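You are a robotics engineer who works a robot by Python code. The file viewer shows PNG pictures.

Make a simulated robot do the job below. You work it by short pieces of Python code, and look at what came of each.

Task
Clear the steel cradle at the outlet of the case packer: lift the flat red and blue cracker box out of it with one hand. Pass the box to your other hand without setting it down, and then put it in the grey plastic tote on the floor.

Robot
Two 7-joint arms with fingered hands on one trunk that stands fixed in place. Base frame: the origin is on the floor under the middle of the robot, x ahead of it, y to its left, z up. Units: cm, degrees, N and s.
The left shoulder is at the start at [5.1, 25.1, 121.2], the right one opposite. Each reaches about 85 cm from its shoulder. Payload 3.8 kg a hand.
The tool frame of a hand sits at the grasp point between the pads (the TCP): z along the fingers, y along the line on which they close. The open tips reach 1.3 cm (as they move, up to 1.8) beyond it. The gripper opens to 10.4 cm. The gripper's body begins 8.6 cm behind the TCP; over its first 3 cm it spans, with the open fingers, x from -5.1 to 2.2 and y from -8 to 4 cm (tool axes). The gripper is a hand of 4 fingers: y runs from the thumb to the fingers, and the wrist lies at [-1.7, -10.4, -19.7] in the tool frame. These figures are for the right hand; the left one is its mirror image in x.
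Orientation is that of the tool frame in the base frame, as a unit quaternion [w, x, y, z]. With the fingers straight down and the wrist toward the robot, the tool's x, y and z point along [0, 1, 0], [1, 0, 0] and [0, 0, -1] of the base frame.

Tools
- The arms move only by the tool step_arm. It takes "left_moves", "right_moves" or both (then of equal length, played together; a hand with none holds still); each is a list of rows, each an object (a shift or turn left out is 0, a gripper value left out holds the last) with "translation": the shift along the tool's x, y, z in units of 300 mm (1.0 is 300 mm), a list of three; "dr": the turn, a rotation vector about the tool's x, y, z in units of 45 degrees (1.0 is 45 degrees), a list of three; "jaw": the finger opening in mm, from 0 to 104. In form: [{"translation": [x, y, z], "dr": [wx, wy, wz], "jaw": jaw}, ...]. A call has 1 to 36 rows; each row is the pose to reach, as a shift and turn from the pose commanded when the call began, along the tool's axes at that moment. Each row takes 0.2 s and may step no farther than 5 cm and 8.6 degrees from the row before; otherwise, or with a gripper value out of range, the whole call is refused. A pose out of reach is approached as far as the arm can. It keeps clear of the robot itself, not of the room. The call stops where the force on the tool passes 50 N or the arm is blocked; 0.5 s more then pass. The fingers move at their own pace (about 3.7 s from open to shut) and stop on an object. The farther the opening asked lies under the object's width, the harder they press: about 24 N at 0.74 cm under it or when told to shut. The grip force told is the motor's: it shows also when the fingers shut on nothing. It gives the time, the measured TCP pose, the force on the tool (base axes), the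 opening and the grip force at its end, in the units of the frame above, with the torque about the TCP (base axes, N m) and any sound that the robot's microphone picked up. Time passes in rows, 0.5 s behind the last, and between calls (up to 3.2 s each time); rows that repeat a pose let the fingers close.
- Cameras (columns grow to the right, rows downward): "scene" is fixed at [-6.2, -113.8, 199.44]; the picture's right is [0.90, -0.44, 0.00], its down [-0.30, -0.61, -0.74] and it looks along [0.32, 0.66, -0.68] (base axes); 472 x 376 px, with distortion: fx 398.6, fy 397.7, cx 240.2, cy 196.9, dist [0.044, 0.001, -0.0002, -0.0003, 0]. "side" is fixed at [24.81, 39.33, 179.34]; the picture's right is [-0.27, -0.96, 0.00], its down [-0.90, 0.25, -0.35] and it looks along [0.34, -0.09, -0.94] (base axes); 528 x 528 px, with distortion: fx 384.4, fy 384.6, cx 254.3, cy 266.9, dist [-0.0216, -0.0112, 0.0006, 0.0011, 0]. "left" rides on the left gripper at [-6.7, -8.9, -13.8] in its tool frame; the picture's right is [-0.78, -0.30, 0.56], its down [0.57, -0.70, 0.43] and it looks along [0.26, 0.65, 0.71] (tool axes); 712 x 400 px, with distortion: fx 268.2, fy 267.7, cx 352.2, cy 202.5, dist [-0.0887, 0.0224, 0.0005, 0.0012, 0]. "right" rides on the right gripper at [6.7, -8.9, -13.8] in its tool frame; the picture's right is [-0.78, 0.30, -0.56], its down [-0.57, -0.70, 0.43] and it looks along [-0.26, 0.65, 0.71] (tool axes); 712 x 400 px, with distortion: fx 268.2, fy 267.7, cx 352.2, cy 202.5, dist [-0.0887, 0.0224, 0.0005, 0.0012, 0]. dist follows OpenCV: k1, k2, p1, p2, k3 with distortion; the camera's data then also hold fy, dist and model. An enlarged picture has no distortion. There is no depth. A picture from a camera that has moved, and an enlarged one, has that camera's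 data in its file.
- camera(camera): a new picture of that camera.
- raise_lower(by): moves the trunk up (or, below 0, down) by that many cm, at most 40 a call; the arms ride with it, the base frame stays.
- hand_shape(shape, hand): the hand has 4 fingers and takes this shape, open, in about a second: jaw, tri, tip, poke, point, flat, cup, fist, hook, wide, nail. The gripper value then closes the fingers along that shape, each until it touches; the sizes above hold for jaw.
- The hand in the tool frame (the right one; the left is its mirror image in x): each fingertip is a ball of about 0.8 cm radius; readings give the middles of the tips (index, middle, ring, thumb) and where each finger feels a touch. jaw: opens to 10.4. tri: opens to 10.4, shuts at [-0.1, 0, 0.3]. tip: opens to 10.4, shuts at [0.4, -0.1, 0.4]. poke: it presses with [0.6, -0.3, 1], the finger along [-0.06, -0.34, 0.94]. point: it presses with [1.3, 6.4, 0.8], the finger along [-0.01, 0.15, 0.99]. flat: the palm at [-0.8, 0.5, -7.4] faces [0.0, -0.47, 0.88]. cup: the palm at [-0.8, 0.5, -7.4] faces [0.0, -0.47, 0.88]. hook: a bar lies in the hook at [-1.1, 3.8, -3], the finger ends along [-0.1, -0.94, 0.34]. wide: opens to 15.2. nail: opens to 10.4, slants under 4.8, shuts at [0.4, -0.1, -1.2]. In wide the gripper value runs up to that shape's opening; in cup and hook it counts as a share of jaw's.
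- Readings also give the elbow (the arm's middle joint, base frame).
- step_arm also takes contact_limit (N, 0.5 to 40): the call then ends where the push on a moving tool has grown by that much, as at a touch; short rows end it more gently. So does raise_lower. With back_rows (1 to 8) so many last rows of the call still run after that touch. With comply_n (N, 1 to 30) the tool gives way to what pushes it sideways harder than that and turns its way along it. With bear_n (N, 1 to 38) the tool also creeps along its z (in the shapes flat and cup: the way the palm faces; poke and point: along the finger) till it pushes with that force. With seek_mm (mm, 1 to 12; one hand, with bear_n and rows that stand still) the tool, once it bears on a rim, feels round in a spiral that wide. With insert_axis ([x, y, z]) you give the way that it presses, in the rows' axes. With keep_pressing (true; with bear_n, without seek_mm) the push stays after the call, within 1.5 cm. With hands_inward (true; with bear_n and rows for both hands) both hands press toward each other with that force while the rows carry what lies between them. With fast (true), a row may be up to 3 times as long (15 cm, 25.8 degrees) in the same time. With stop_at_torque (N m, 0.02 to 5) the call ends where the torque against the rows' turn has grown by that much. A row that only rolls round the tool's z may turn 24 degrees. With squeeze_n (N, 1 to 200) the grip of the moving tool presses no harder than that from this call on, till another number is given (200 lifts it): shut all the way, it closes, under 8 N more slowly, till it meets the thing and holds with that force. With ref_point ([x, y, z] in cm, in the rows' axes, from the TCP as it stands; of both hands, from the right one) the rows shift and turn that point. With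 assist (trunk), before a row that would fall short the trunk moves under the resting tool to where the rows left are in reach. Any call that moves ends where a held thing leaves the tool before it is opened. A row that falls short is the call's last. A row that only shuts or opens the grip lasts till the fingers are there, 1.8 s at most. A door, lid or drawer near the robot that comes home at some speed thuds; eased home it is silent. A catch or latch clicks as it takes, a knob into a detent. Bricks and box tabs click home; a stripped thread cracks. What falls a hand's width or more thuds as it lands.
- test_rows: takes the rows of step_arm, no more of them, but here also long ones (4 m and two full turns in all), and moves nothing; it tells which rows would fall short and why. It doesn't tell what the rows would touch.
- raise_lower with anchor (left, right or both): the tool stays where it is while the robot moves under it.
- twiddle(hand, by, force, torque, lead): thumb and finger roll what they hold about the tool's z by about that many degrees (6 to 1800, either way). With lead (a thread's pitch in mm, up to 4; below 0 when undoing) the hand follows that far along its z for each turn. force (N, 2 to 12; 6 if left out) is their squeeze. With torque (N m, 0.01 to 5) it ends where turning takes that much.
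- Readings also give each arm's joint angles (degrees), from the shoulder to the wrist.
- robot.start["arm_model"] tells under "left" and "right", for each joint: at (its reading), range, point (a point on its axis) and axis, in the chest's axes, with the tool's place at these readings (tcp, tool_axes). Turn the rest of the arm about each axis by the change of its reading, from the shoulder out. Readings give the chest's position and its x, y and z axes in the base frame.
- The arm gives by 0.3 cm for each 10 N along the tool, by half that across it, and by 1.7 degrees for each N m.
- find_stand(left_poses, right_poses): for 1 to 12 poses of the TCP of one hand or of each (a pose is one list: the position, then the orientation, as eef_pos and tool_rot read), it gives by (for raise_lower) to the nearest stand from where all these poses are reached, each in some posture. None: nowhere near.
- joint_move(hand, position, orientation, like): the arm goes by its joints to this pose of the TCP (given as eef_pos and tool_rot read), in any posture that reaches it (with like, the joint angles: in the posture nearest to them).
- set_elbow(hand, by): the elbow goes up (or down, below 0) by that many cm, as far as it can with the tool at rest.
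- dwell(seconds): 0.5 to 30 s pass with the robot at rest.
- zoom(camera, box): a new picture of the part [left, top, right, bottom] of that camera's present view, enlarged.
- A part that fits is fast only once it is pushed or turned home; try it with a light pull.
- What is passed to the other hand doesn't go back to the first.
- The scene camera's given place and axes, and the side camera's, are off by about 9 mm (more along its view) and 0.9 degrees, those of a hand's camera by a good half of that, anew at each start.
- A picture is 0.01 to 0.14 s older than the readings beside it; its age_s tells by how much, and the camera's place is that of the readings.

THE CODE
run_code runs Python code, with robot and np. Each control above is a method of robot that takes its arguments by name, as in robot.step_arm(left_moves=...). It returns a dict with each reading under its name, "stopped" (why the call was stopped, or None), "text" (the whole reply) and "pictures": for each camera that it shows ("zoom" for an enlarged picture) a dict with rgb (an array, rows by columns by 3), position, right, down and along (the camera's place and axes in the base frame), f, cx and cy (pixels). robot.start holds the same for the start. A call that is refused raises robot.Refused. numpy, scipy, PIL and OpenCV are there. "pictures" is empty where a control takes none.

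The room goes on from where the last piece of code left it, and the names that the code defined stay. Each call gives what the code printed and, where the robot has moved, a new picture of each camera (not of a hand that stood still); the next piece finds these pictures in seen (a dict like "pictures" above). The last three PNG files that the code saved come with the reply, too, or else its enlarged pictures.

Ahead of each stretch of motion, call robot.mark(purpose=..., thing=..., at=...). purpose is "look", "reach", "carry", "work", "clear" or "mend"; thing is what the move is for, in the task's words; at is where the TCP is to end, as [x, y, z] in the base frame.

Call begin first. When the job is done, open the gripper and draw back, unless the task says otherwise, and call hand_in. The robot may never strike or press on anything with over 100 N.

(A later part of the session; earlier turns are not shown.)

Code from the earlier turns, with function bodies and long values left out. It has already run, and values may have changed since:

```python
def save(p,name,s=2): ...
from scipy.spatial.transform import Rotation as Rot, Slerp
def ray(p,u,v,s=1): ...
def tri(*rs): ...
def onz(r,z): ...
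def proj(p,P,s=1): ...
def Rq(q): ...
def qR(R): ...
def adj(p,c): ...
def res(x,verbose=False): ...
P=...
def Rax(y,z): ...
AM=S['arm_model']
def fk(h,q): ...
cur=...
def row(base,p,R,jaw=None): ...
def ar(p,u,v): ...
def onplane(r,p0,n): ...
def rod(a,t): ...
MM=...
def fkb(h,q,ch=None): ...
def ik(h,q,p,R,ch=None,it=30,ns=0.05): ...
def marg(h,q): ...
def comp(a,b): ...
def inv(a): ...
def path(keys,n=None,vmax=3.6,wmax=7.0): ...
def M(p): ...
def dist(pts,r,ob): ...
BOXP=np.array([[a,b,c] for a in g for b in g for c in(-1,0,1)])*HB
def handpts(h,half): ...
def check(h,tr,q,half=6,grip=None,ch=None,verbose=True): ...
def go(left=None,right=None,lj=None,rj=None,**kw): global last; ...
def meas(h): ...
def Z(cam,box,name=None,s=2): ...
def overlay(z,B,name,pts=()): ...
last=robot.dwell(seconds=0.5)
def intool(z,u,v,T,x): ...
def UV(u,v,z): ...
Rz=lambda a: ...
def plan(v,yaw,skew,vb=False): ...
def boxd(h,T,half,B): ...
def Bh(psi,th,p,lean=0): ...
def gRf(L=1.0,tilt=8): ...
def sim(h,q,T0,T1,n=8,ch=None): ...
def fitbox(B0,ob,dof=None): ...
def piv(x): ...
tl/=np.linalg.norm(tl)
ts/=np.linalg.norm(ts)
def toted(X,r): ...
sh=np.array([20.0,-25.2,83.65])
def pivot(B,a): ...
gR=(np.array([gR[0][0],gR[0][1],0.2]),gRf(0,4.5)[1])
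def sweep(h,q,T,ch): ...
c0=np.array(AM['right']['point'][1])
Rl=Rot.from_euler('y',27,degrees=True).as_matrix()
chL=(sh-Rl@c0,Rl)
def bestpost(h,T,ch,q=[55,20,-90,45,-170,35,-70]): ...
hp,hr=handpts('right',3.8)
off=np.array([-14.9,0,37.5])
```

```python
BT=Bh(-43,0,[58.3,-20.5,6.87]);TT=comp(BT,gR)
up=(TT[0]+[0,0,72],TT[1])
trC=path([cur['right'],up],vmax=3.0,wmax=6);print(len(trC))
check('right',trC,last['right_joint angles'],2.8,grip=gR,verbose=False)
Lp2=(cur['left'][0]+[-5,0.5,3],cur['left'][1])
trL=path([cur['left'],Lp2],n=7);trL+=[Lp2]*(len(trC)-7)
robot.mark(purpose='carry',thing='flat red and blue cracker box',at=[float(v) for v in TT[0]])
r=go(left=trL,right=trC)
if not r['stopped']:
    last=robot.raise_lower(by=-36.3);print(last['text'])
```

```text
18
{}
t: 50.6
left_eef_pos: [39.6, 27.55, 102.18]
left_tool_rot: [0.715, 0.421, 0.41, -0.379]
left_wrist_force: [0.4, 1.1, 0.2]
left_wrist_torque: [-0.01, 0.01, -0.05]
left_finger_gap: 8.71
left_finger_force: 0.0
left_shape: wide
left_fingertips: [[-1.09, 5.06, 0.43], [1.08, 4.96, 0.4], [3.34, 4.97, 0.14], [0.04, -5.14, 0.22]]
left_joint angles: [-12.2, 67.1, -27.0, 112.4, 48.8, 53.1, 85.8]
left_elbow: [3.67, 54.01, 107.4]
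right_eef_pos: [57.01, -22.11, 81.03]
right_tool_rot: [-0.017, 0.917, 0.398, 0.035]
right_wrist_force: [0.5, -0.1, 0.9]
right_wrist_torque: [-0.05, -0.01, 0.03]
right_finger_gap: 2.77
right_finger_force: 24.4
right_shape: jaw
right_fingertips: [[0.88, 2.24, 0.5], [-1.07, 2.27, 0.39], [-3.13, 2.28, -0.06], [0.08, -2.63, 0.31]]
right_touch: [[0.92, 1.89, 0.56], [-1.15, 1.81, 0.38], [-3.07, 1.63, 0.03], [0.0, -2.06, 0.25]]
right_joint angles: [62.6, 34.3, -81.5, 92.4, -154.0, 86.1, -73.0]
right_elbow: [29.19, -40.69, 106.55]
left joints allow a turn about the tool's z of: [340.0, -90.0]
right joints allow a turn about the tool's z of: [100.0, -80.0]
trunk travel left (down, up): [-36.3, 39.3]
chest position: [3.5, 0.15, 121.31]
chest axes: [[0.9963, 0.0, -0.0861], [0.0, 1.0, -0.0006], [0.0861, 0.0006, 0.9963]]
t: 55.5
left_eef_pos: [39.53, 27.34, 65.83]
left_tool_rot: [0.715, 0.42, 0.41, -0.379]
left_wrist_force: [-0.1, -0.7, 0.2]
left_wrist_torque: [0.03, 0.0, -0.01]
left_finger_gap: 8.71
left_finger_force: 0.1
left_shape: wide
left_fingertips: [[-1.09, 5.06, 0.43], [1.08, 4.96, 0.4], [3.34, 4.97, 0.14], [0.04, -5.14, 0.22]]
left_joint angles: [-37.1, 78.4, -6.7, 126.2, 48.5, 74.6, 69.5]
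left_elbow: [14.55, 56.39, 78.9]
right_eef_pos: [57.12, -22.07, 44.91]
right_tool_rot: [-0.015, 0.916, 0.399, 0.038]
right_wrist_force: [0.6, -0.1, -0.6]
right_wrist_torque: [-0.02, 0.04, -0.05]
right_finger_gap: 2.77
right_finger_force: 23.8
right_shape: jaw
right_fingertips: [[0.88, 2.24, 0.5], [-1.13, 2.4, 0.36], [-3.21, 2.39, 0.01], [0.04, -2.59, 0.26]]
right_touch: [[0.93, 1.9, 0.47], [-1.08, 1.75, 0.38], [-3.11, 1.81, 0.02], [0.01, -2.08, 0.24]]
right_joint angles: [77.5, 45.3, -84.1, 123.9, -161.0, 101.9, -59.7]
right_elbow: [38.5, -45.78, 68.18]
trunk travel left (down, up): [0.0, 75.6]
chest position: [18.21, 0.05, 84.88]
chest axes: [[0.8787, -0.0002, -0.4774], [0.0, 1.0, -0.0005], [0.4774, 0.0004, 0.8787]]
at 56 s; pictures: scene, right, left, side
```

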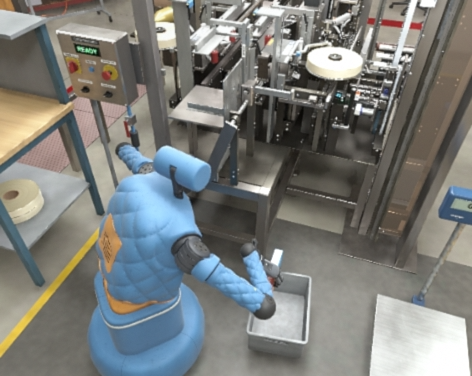

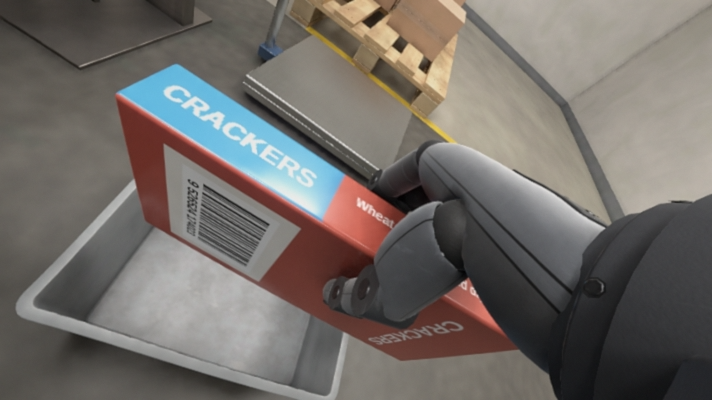

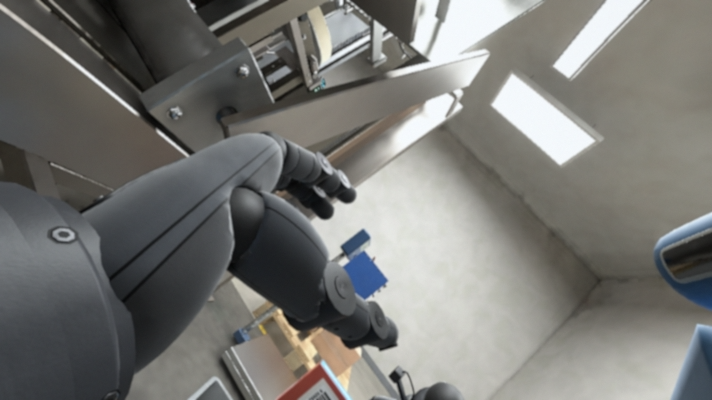

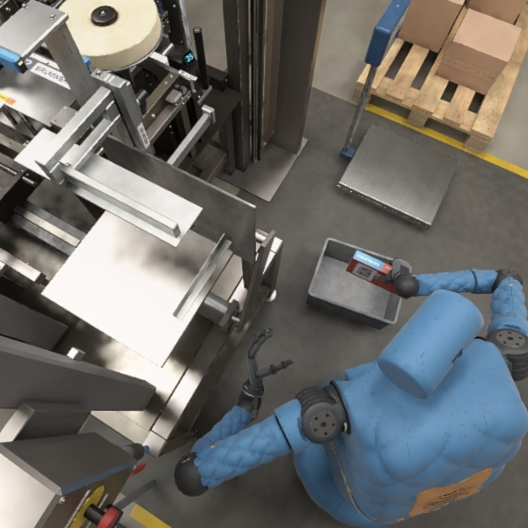

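```python
chest=(np.array(last['chest position']),np.array(last['chest axes']).T);sh=chest[0]+chest[1]@c0;print(sh)
cur['right']=(up[0]-[0,0,36.3],up[1]);cur['left']=(Lp2[0]-[0,0,36.3],Lp2[1])
Bn=comp(meas('right'),inv(gR))
ya=Z('side',[290,210,430,350]);yb=Z('scene',[215,235,345,365]);yc=Z('right',[0,0,712,400])
tp=[P[k] for k in('T1','T2','T3','T4','Tf1','Tf2')]
for z,nm in((ya,'a.png'),(yb,'b.png'),(yc,'c.png')): overlay(z,Bn,nm,tp)
for psi,x,y in((-43,58.3,-20.5),(-38,58,-20.5),(-36,57.5,-20.5)):
    BT=Bh(psi,0,[x,y,6.87]);TT=comp(BT,gR)
    print(psi,np.linalg.norm(TT[0]+TT[1].apply([-1.7,-10.4,-19.7])-sh),toted(BT[0]+BT[1].apply(BOXP),0),toted(TT[0]+TT[1].apply(hp),hr))
    tr=path([cur['right'],(TT[0]+[0,0,4],TT[1])],n=14)+[(TT[0]+[0,0,d],TT[1]) for d in(3,2,1,.5,0,-.5)]
    go(right=tr,test=True)
```

```text
[ 19.64 -25.12  84.16]
-43 62.71721542776066 1.6779037926158935 1.888345626281407
right hand would fall short: row 20 (row 20: the arm is stretched; short by 0.6 cm and 0.0 degrees; no clear posture reaches the last pose from here; with assist the robot looks for a place from which the rows are in reach)
right fingertips at the last pose, as now bent (base frame): [[59.4, -22.9, 8.1], [58.2, -24.5, 8.0], [56.7, -26.0, 8.2], [55.2, -20.3, 8.2]]
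-38 62.3660839108676 1.5851412871951922 1.8426735881202356
every row is in reach
right fingertips at the last pose, as now bent (base frame): [[59.3, -22.8, 8.1], [58.2, -24.5, 8.0], [56.9, -26.1, 8.3], [54.9, -20.5, 8.2]]
-36 62.07643801527612 1.3318483751154275 1.5272363262031616
every row is in reach
right fingertips at the last pose, as now bent (base frame): [[58.9, -22.8, 8.1], [57.8, -24.5, 8.0], [56.6, -26.2, 8.2], [54.4, -20.6, 8.2]]
at 56 s; pictures: scene, side, a.png, b.png, c.png
```

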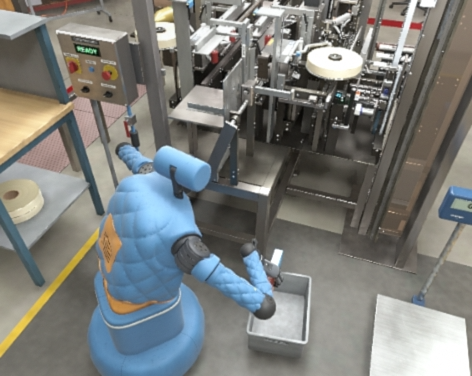

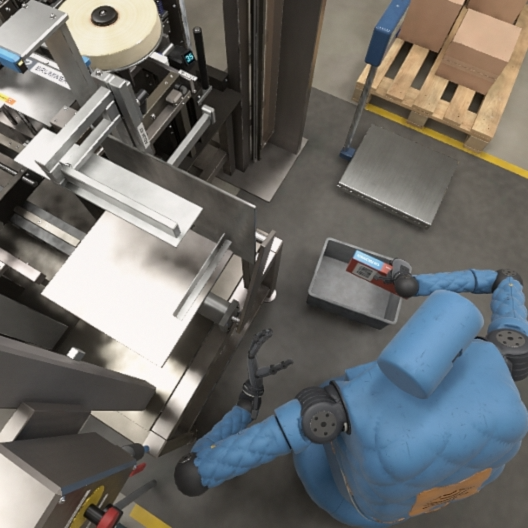

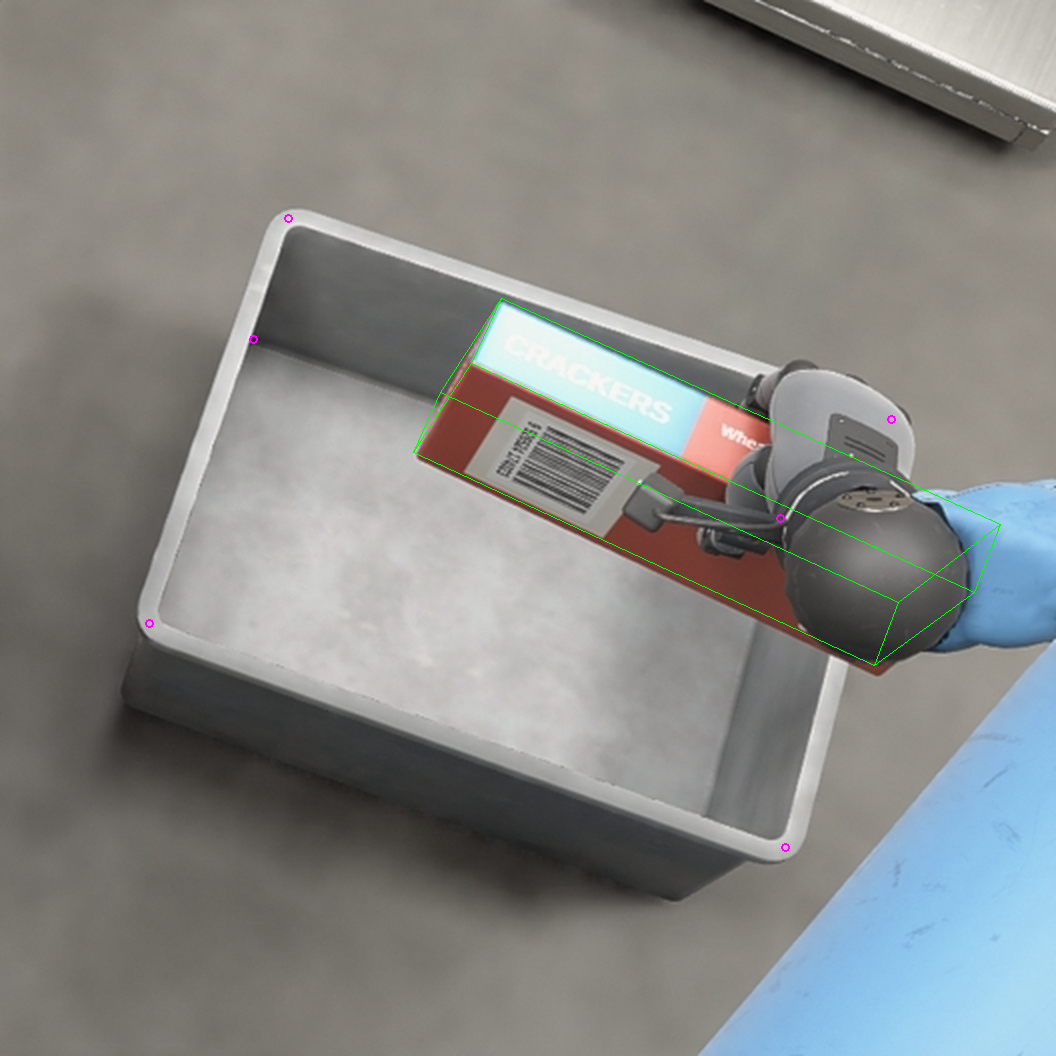

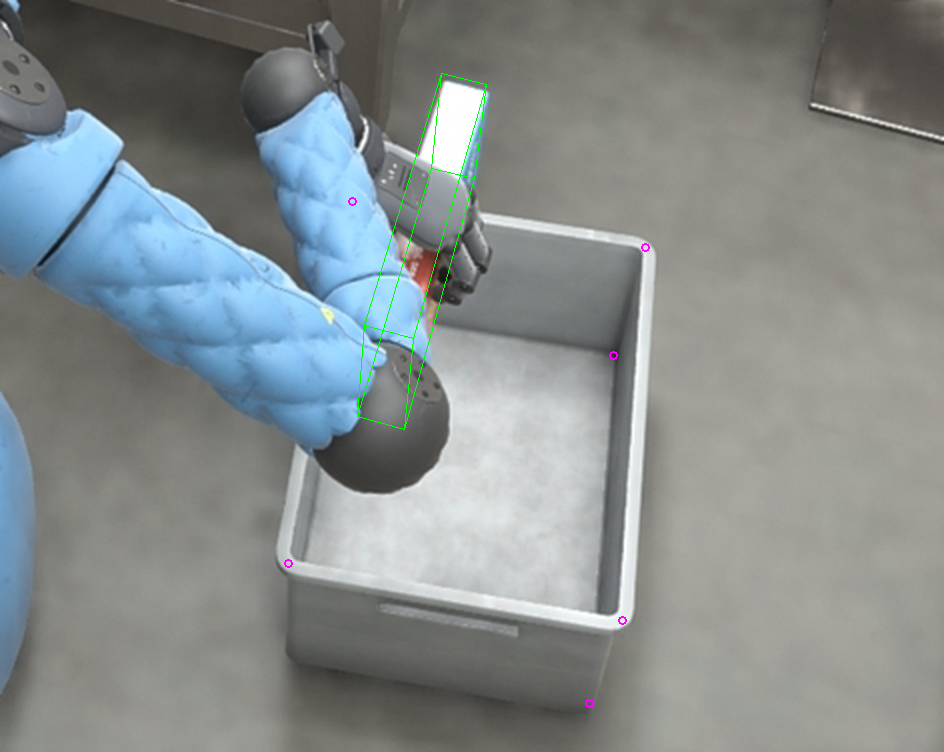

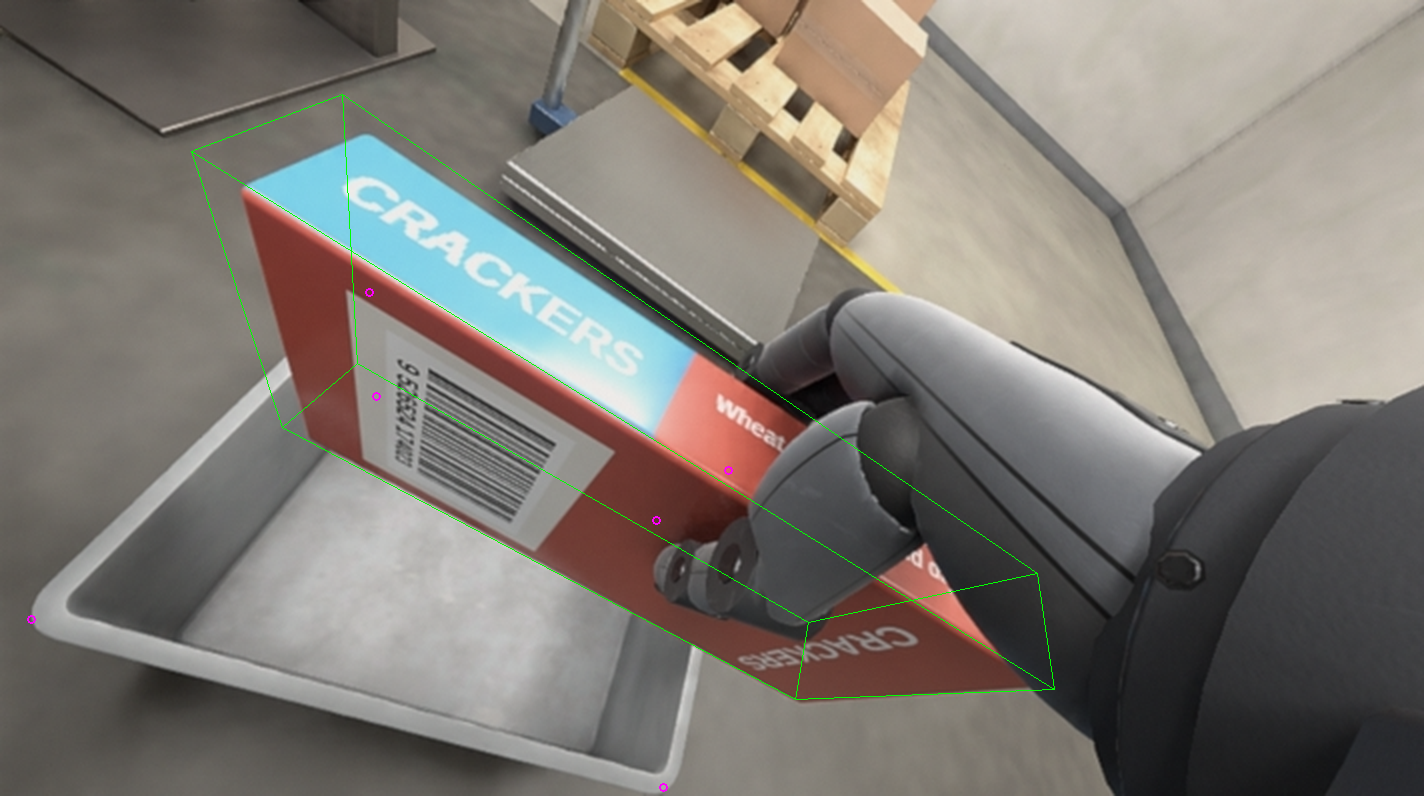

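```python
BT=Bh(-38,0,[58.2,-20.2,6.87]);TT=comp(BT,gR)
tr=path([cur['right'],(TT[0]+1.3*tl+.5*ts+[0,0,19],TT[1]),(TT[0]+.6*tl+[0,0,4.5],TT[1])],vmax=2.4)
t=robot.test_rows(right_moves=[row(cur['right'],*k) for k in tr])['text'];print(t)
if t.startswith('every'):
    go(right=tr)
    Bn=comp(meas('right'),inv(gR))
    ya=Z('side',[290,210,430,350]);yb=Z('scene',[215,245,335,365]);yc=Z('right',[0,0,712,400])
    for z,nm in((ya,'a.png'),(yb,'b.png')): overlay(z,Bn,nm,tp)
```

```text
every row is in reach
right fingertips at the last pose, as now bent (base frame): [[59.9, -22.0, 13.1], [58.7, -23.7, 13.0], [57.4, -25.4, 13.3], [55.5, -19.7, 13.2]]
t: 59.6
left_eef_pos: [39.63, 27.34, 65.84]
left_tool_rot: [0.715, 0.42, 0.41, -0.379]
left_wrist_force: [-0.8, -0.3, -0.2]
left_wrist_torque: [0.03, -0.01, 0.02]
left_finger_gap: 8.71
left_finger_force: 0.1
left_shape: wide
left_fingertips: [[-1.09, 5.06, 0.43], [1.08, 4.96, 0.4], [3.34, 4.97, 0.14], [0.04, -5.14, 0.22]]
left_joint angles: [-37.0, 77.7, -6.4, 126.0, 48.1, 74.0, 70.1]
left_elbow: [14.19, 56.43, 78.42]
right_eef_pos: [57.56, -21.42, 13.56]
right_tool_rot: [-0.017, 0.898, 0.438, 0.033]
right_wrist_force: [0.6, 0.0, -0.1]
right_wrist_torque: [-0.03, 0.04, -0.02]
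right_finger_gap: 2.77
right_finger_force: 24.5
right_shape: jaw
right_fingertips: [[0.88, 2.24, 0.5], [-1.13, 2.4, 0.36], [-3.21, 2.39, 0.01], [0.04, -2.59, 0.26]]
right_touch: [[0.92, 1.86, 0.52], [-1.04, 1.8, 0.36], [-3.05, 1.83, 0.06], [-0.05, -2.15, 0.34]]
right_joint angles: [72.3, 12.1, -129.0, 51.9, -163.8, 51.7, -30.1]
right_elbow: [40.57, -29.75, 59.95]
right joints allow a turn about the tool's z of: [40.0, -10.0]
trunk travel left (down, up): [0.0, 75.6]
chest position: [18.19, 0.09, 84.9]
chest axes: [[0.8788, -0.0004, -0.4771], [0.0, 1.0, -0.0009], [0.4771, 0.0008, 0.8788]]
at 60 s; pictures: scene, right, side, a.png, b.png
```

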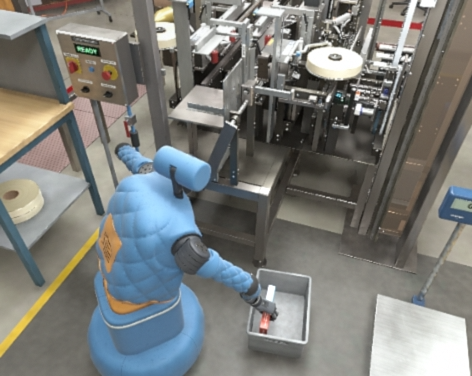

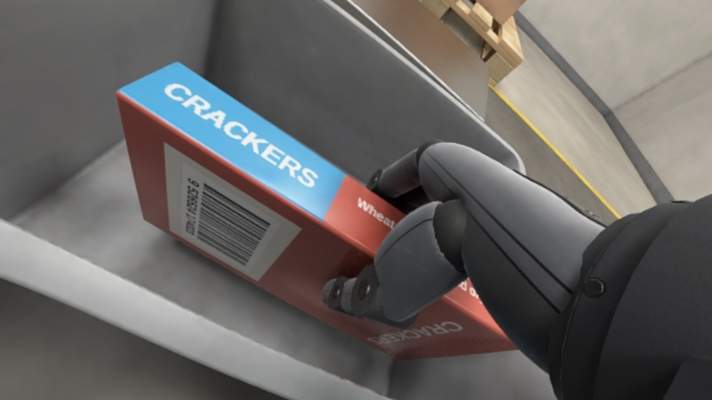

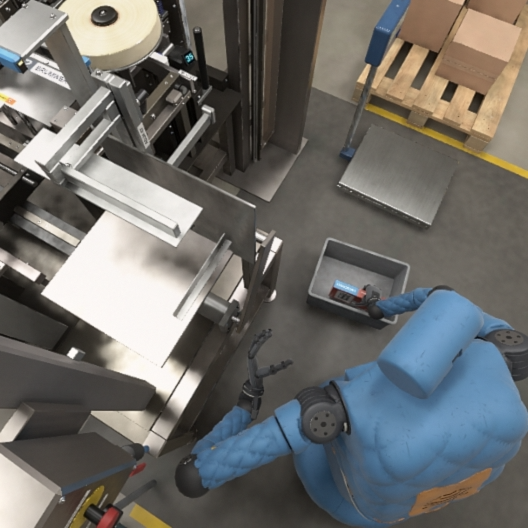

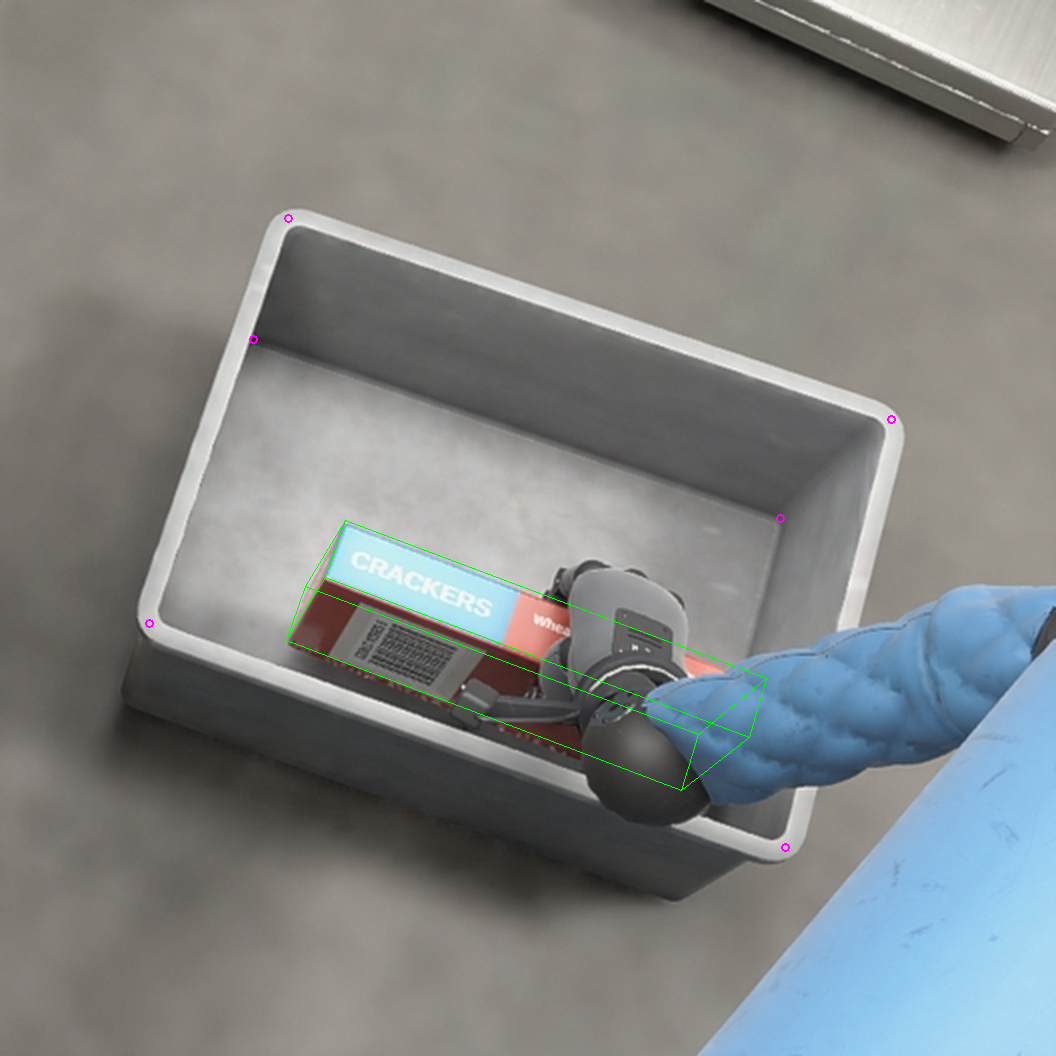

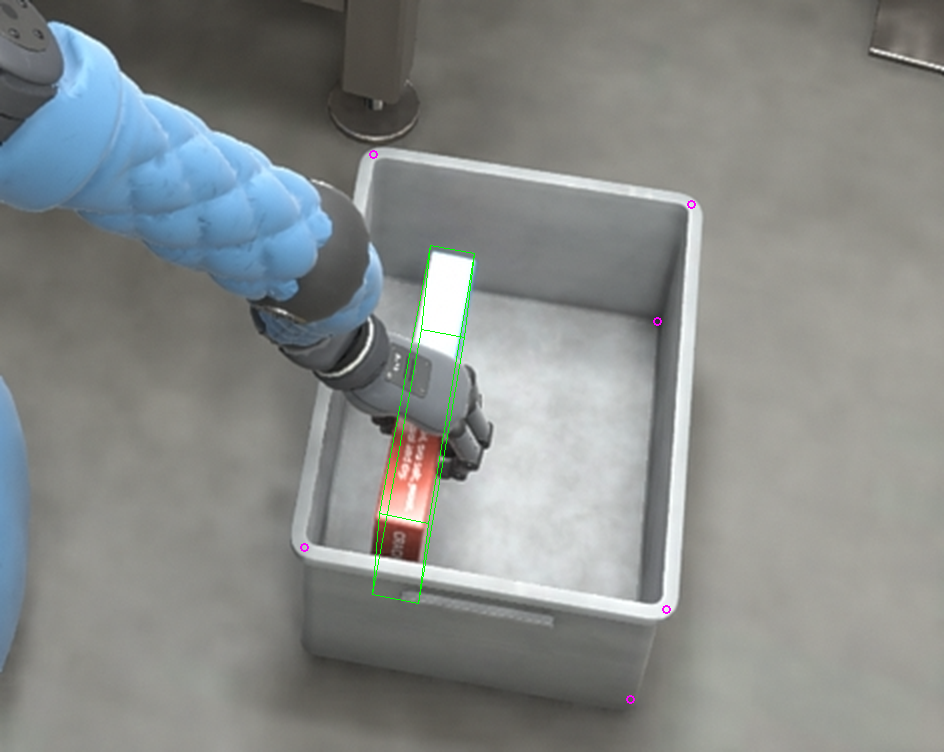

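```python
tr=path([cur['right'],(TT[0]+[0,0,-0.4],TT[1])],n=12)
go(right=tr,test=True)
go(right=tr+[tr[-1]]*2,contact_limit=4)
Bn=comp(meas('right'),inv(gR));print(Bn[0],Bn[1].as_matrix())
yb=Z('scene',[215,245,335,365],'a.png');yc=Z('right',[0,0,712,400],'b.png')
```

```text
every row is in reach
right fingertips at the last pose, as now bent (base frame): [[59.5, -22.5, 8.2], [58.4, -24.2, 8.1], [57.1, -25.8, 8.4], [55.1, -20.2, 8.3]]
t: 62.5
left_eef_pos: [39.61, 27.36, 65.84]
left_tool_rot: [0.715, 0.42, 0.41, -0.379]
left_wrist_force: [0.1, -0.5, 0.4]
left_wrist_torque: [-0.02, -0.02, 0.02]
left_finger_gap: 8.71
left_finger_force: 0.0
left_shape: wide
left_fingertips: [[-1.09, 5.06, 0.43], [1.08, 4.96, 0.4], [3.34, 4.97, 0.14], [0.04, -5.14, 0.22]]
left_joint angles: [-37.0, 77.7, -6.4, 126.0, 48.1, 73.9, 70.1]
left_elbow: [14.19, 56.43, 78.42]
right_eef_pos: [57.23, -21.81, 9.0]
right_tool_rot: [-0.016, 0.898, 0.438, 0.034]
right_wrist_force: [-1.7, 0.3, 4.5]
right_wrist_torque: [0.01, -0.02, 0.1]
right_finger_gap: 2.79
right_finger_force: 23.7
right_shape: jaw
right_fingertips: [[0.88, 2.24, 0.5], [-1.12, 2.31, 0.45], [-3.24, 2.3, -0.01], [0.14, -2.71, 0.22]]
right_touch: [[0.83, 1.82, 0.39], [-1.11, 1.81, 0.44], [-3.09, 1.77, -0.03], [0.08, -2.09, 0.28]]
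right_joint angles: [59.2, -0.2, -126.5, 16.5, -162.7, 34.3, -35.1]
right_elbow: [34.6, -22.78, 55.47]
right joints allow a turn about the tool's z of: [0.0, -10.0]
trunk travel left (down, up): [-0.1, 75.5]
chest position: [18.13, 0.1, 85.01]
chest axes: [[0.8791, -0.0006, -0.4767], [0.0, 1.0, -0.0013], [0.4767, 0.0011, 0.8791]]
stopped in row 12 (right hand): the force on the tool changed by as much as was asked; the commanded pose now lies on the row's line, as far along as the tool got
[ 58.21 -20.24   6.91] [[ 0.   -0.62  0.79]
 [ 0.   -0.79 -0.62]
 [ 1.    0.    0.  ]]
at 62 s; pictures: scene, right, side, a.png, b.png
```

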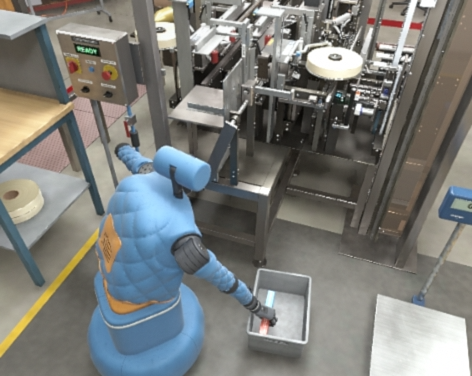

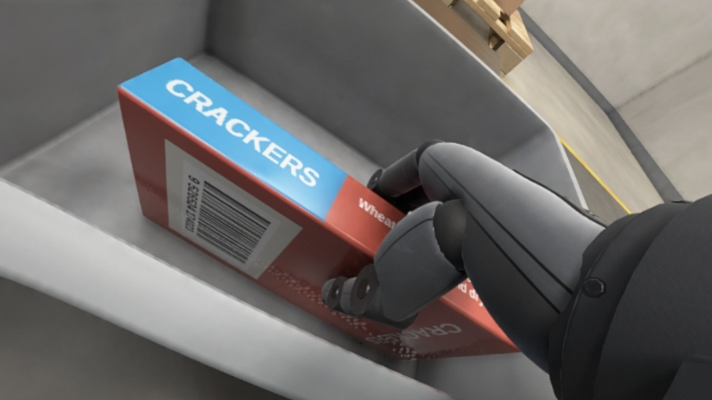

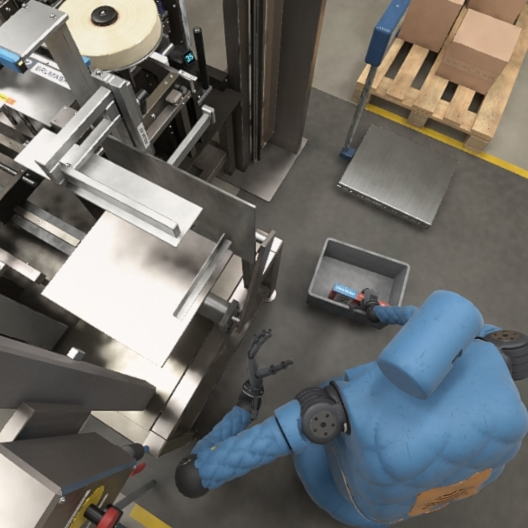

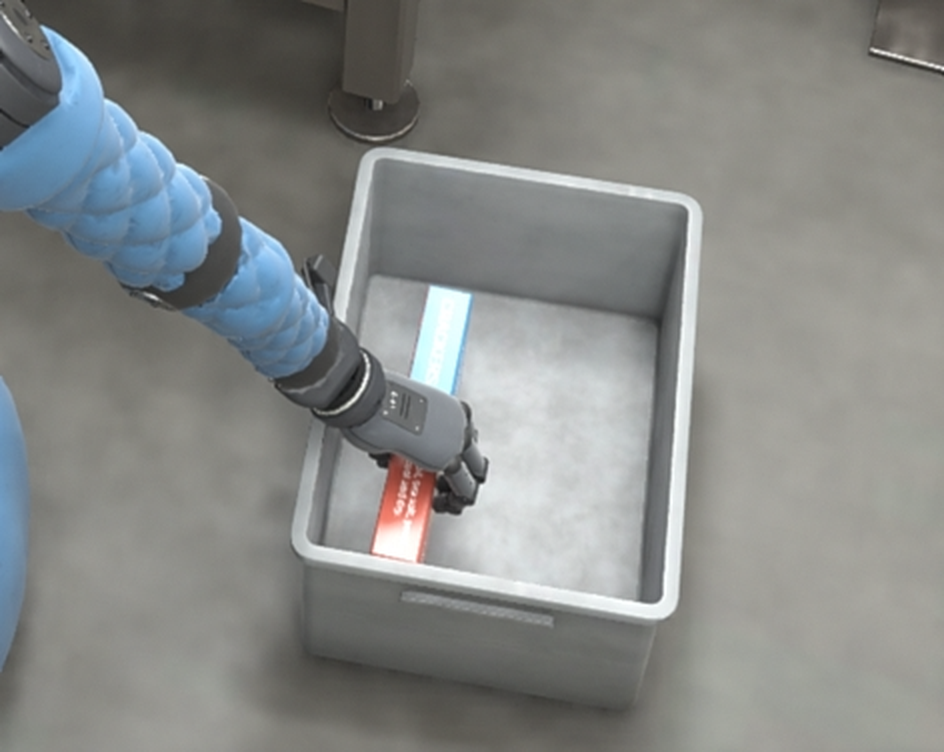

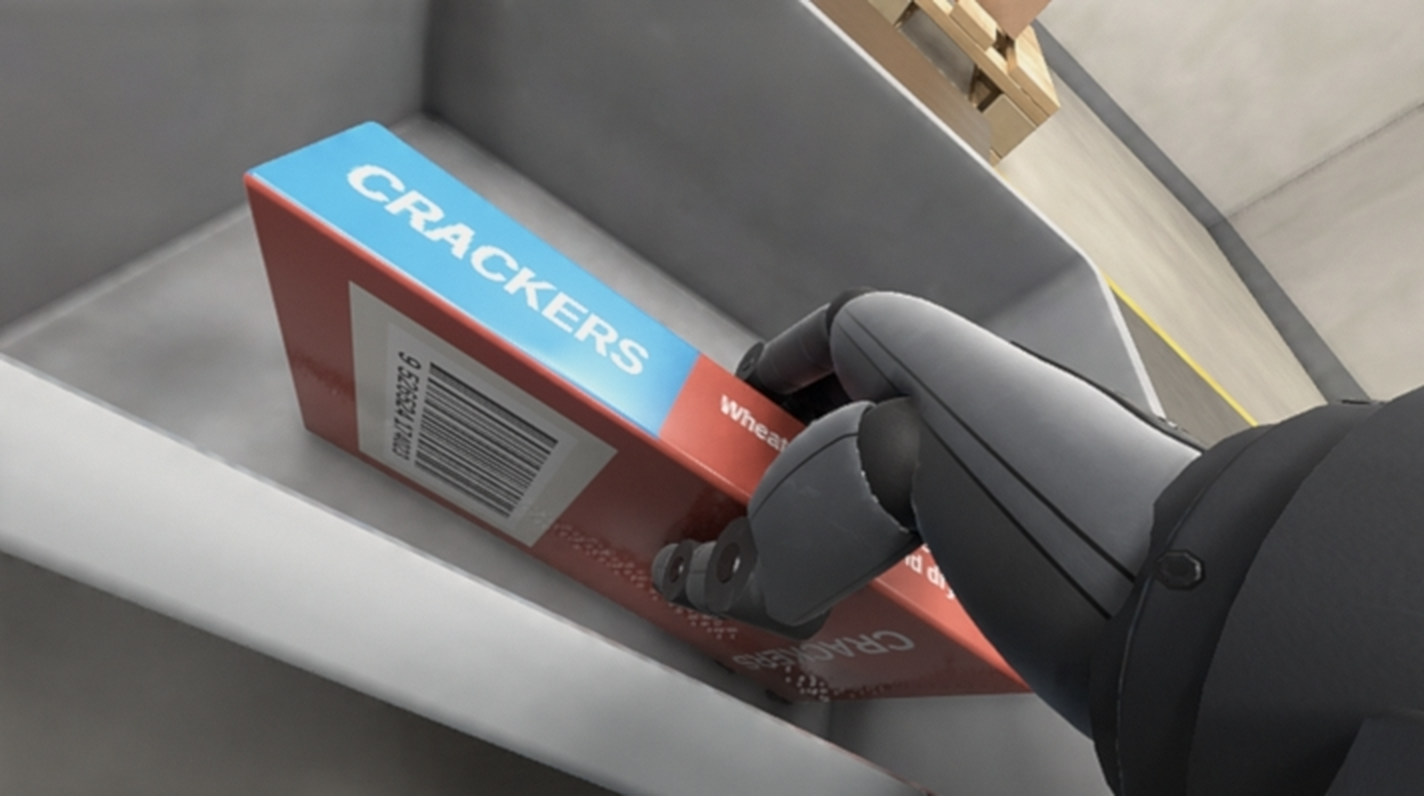

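```python
E=cur['right'];top=(E[0]+[-1,0,29],E[1])
tr=[(E[0]+[0,0,d],E[1]) for d in(0.4,1.2,2.5,4.3,6.5)]+[(E[0]+[-f,0,d],E[1]) for f,d in zip(np.linspace(0,1,8),(9.2,12.4,15.8,19.3,22.6,25.5,27.8,29))]
t=robot.test_rows(right_moves=[row(E,*k) for k in tr])['text'];print(t)
if t.startswith('every'):
    robot.mark(purpose='clear',thing='flat red and blue cracker box',at=[float(v) for v in top[0]])
    go(right=[E]+tr,rj=66)
    ya=Z('side',[290,210,430,350],'a.png');yb=Z('scene',[215,245,335,365],'b.png');yd=Z('scene',[40,10,280,200],'c.png')
```

```text
every row is in reach
right fingertips at the last pose, as now bent (base frame): [[58.4, -22.7, 37.5], [57.1, -24.3, 37.5], [55.8, -26.0, 37.7], [53.9, -20.3, 37.7]]
t: 67.3
left_eef_pos: [39.63, 27.33, 65.84]
left_tool_rot: [0.715, 0.42, 0.41, -0.379]
left_wrist_force: [-0.4, 0.3, 0.4]
left_wrist_torque: [-0.03, 0.01, 0.01]
left_finger_gap: 8.71
left_finger_force: 0.0
left_shape: wide
left_fingertips: [[-1.09, 5.06, 0.43], [1.08, 4.96, 0.4], [3.34, 4.97, 0.14], [0.04, -5.14, 0.22]]
left_joint angles: [-37.2, 77.8, -6.2, 126.1, 48.1, 74.0, 70.0]
left_elbow: [14.12, 56.46, 78.59]
right_eef_pos: [55.98, -22.13, 38.08]
right_tool_rot: [-0.018, 0.898, 0.438, 0.037]
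right_wrist_force: [-0.7, -1.5, 0.2]
right_wrist_torque: [0.02, -0.01, -0.03]
right_finger_gap: 6.66
right_finger_force: 0.0
right_shape: jaw
right_fingertips: [[1.18, 4.1, 0.4], [-1.1, 4.12, 0.46], [-3.34, 4.13, 0.04], [0.08, -4.23, 0.36]]
right_joint angles: [105.0, 35.8, -129.6, 117.0, -155.3, 82.4, -32.8]
right_elbow: [46.02, -42.08, 75.75]
right joints allow a turn about the tool's z of: [270.0, -10.0]
trunk travel left (down, up): [0.0, 75.6]
chest position: [18.18, 0.14, 84.84]
chest axes: [[0.8786, -0.0003, -0.4775], [0.0, 1.0, -0.0007], [0.4775, 0.0006, 0.8786]]
at 67 s; pictures: scene, right, side, a.png, b.png, c.png
```

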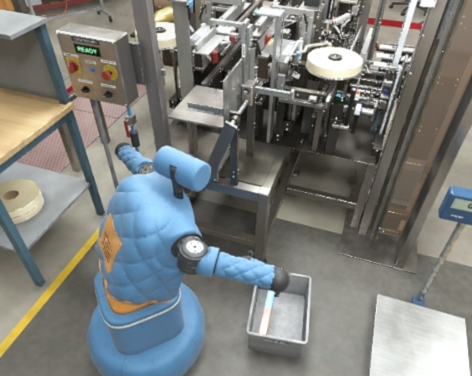

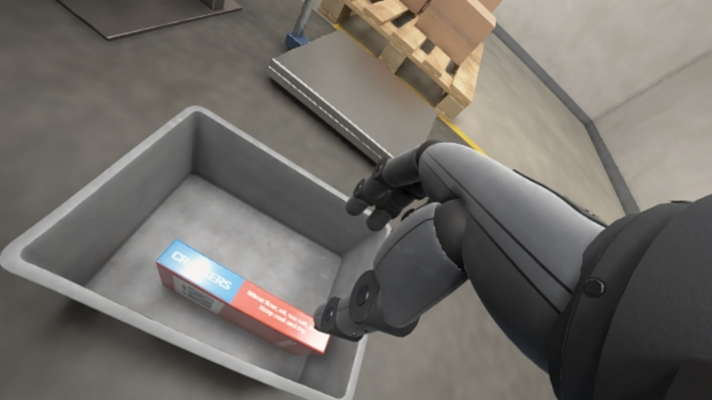

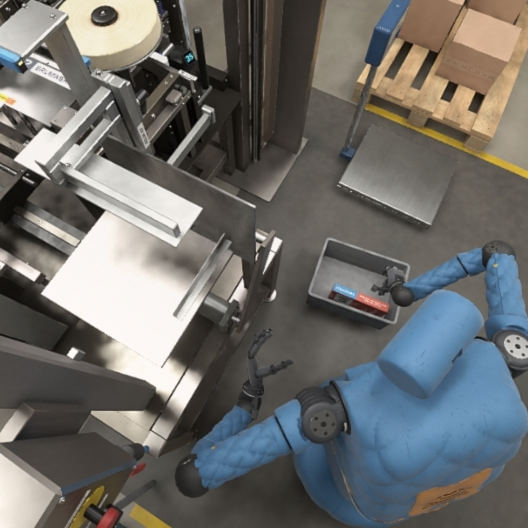

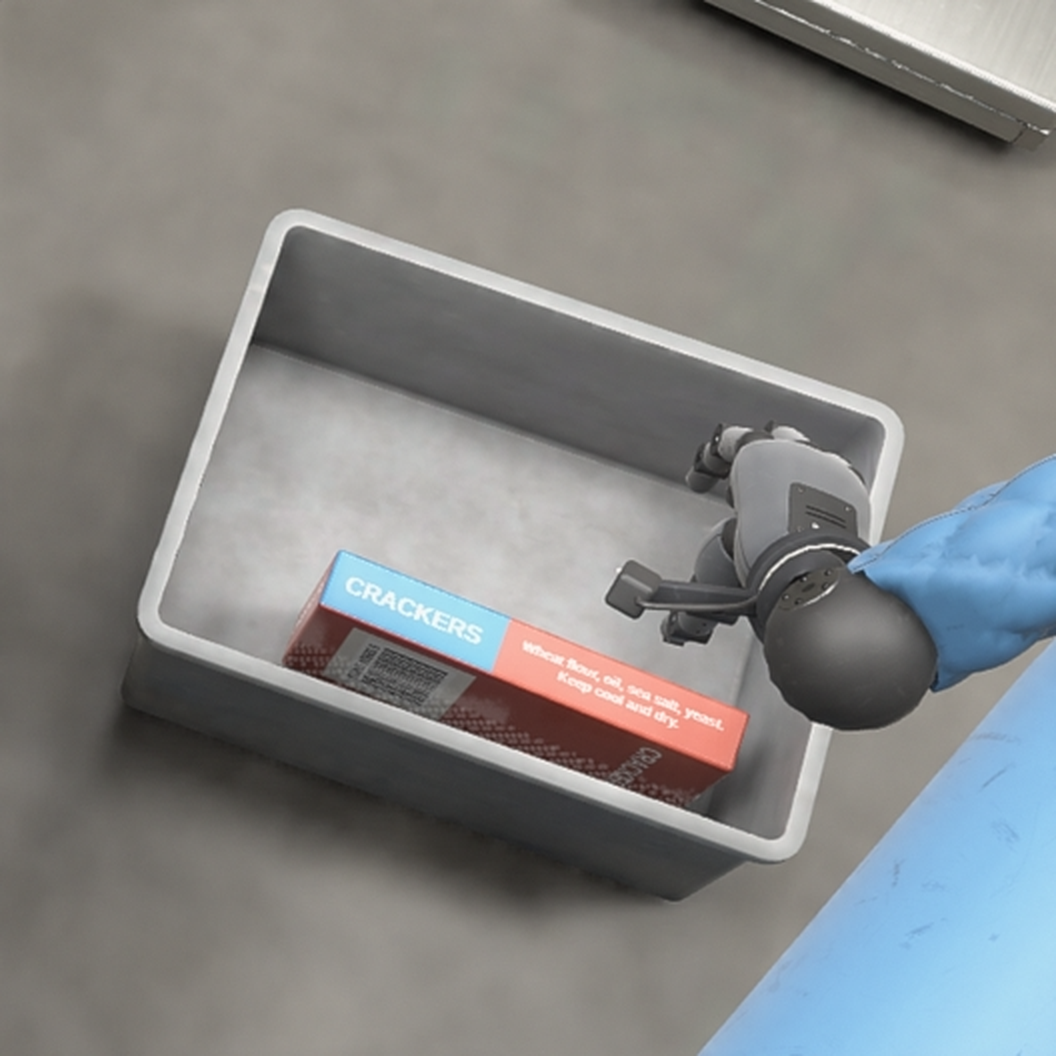

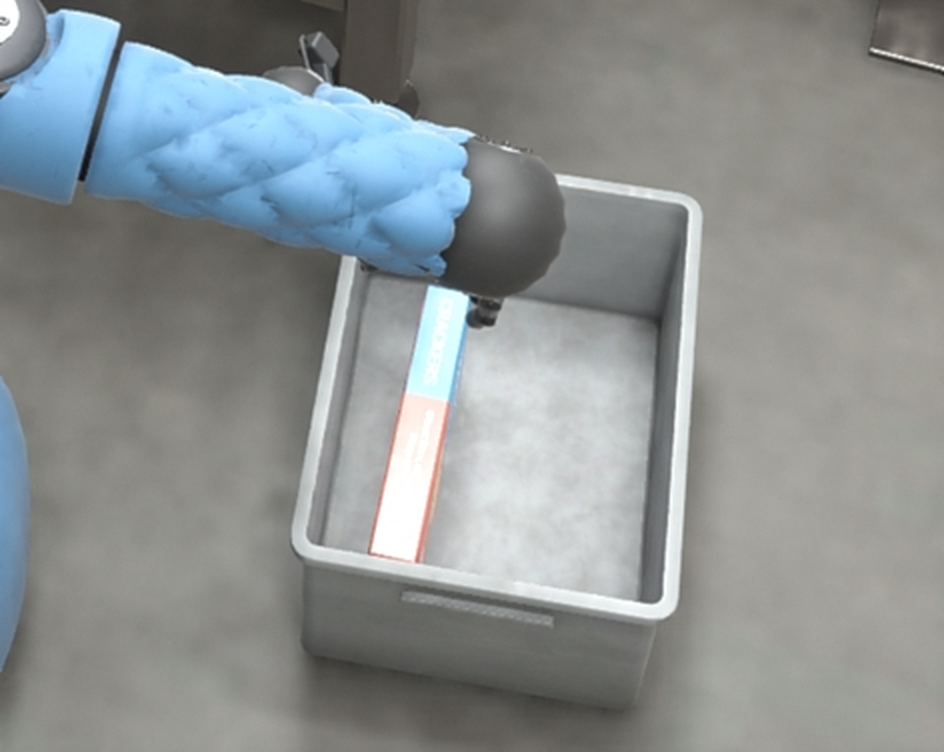

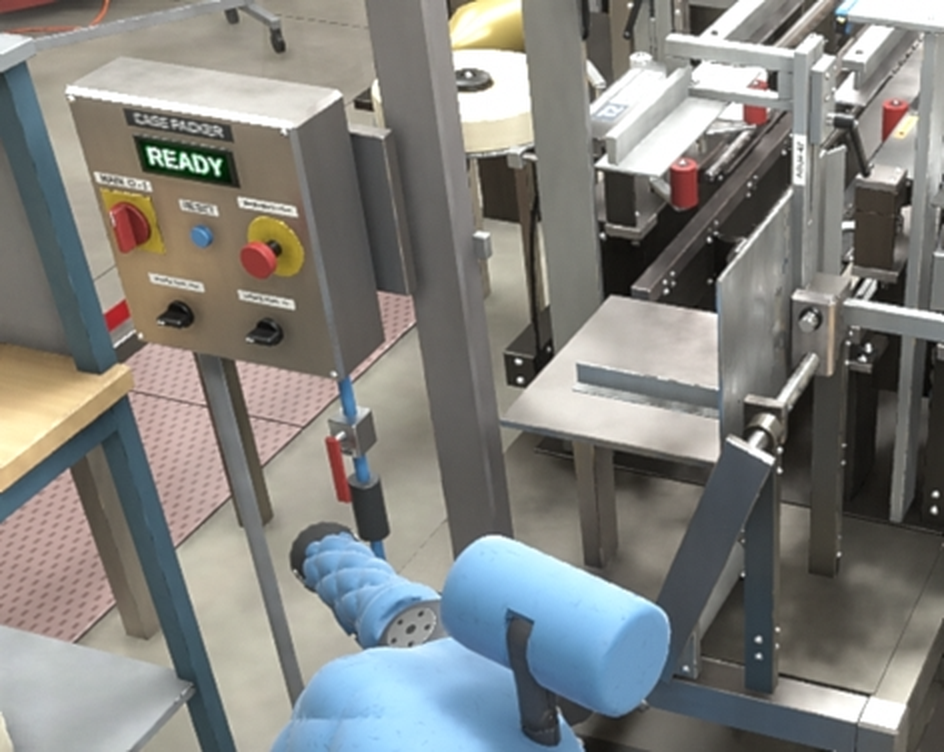

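Request:
hand_in()

```text
Handed in.
```

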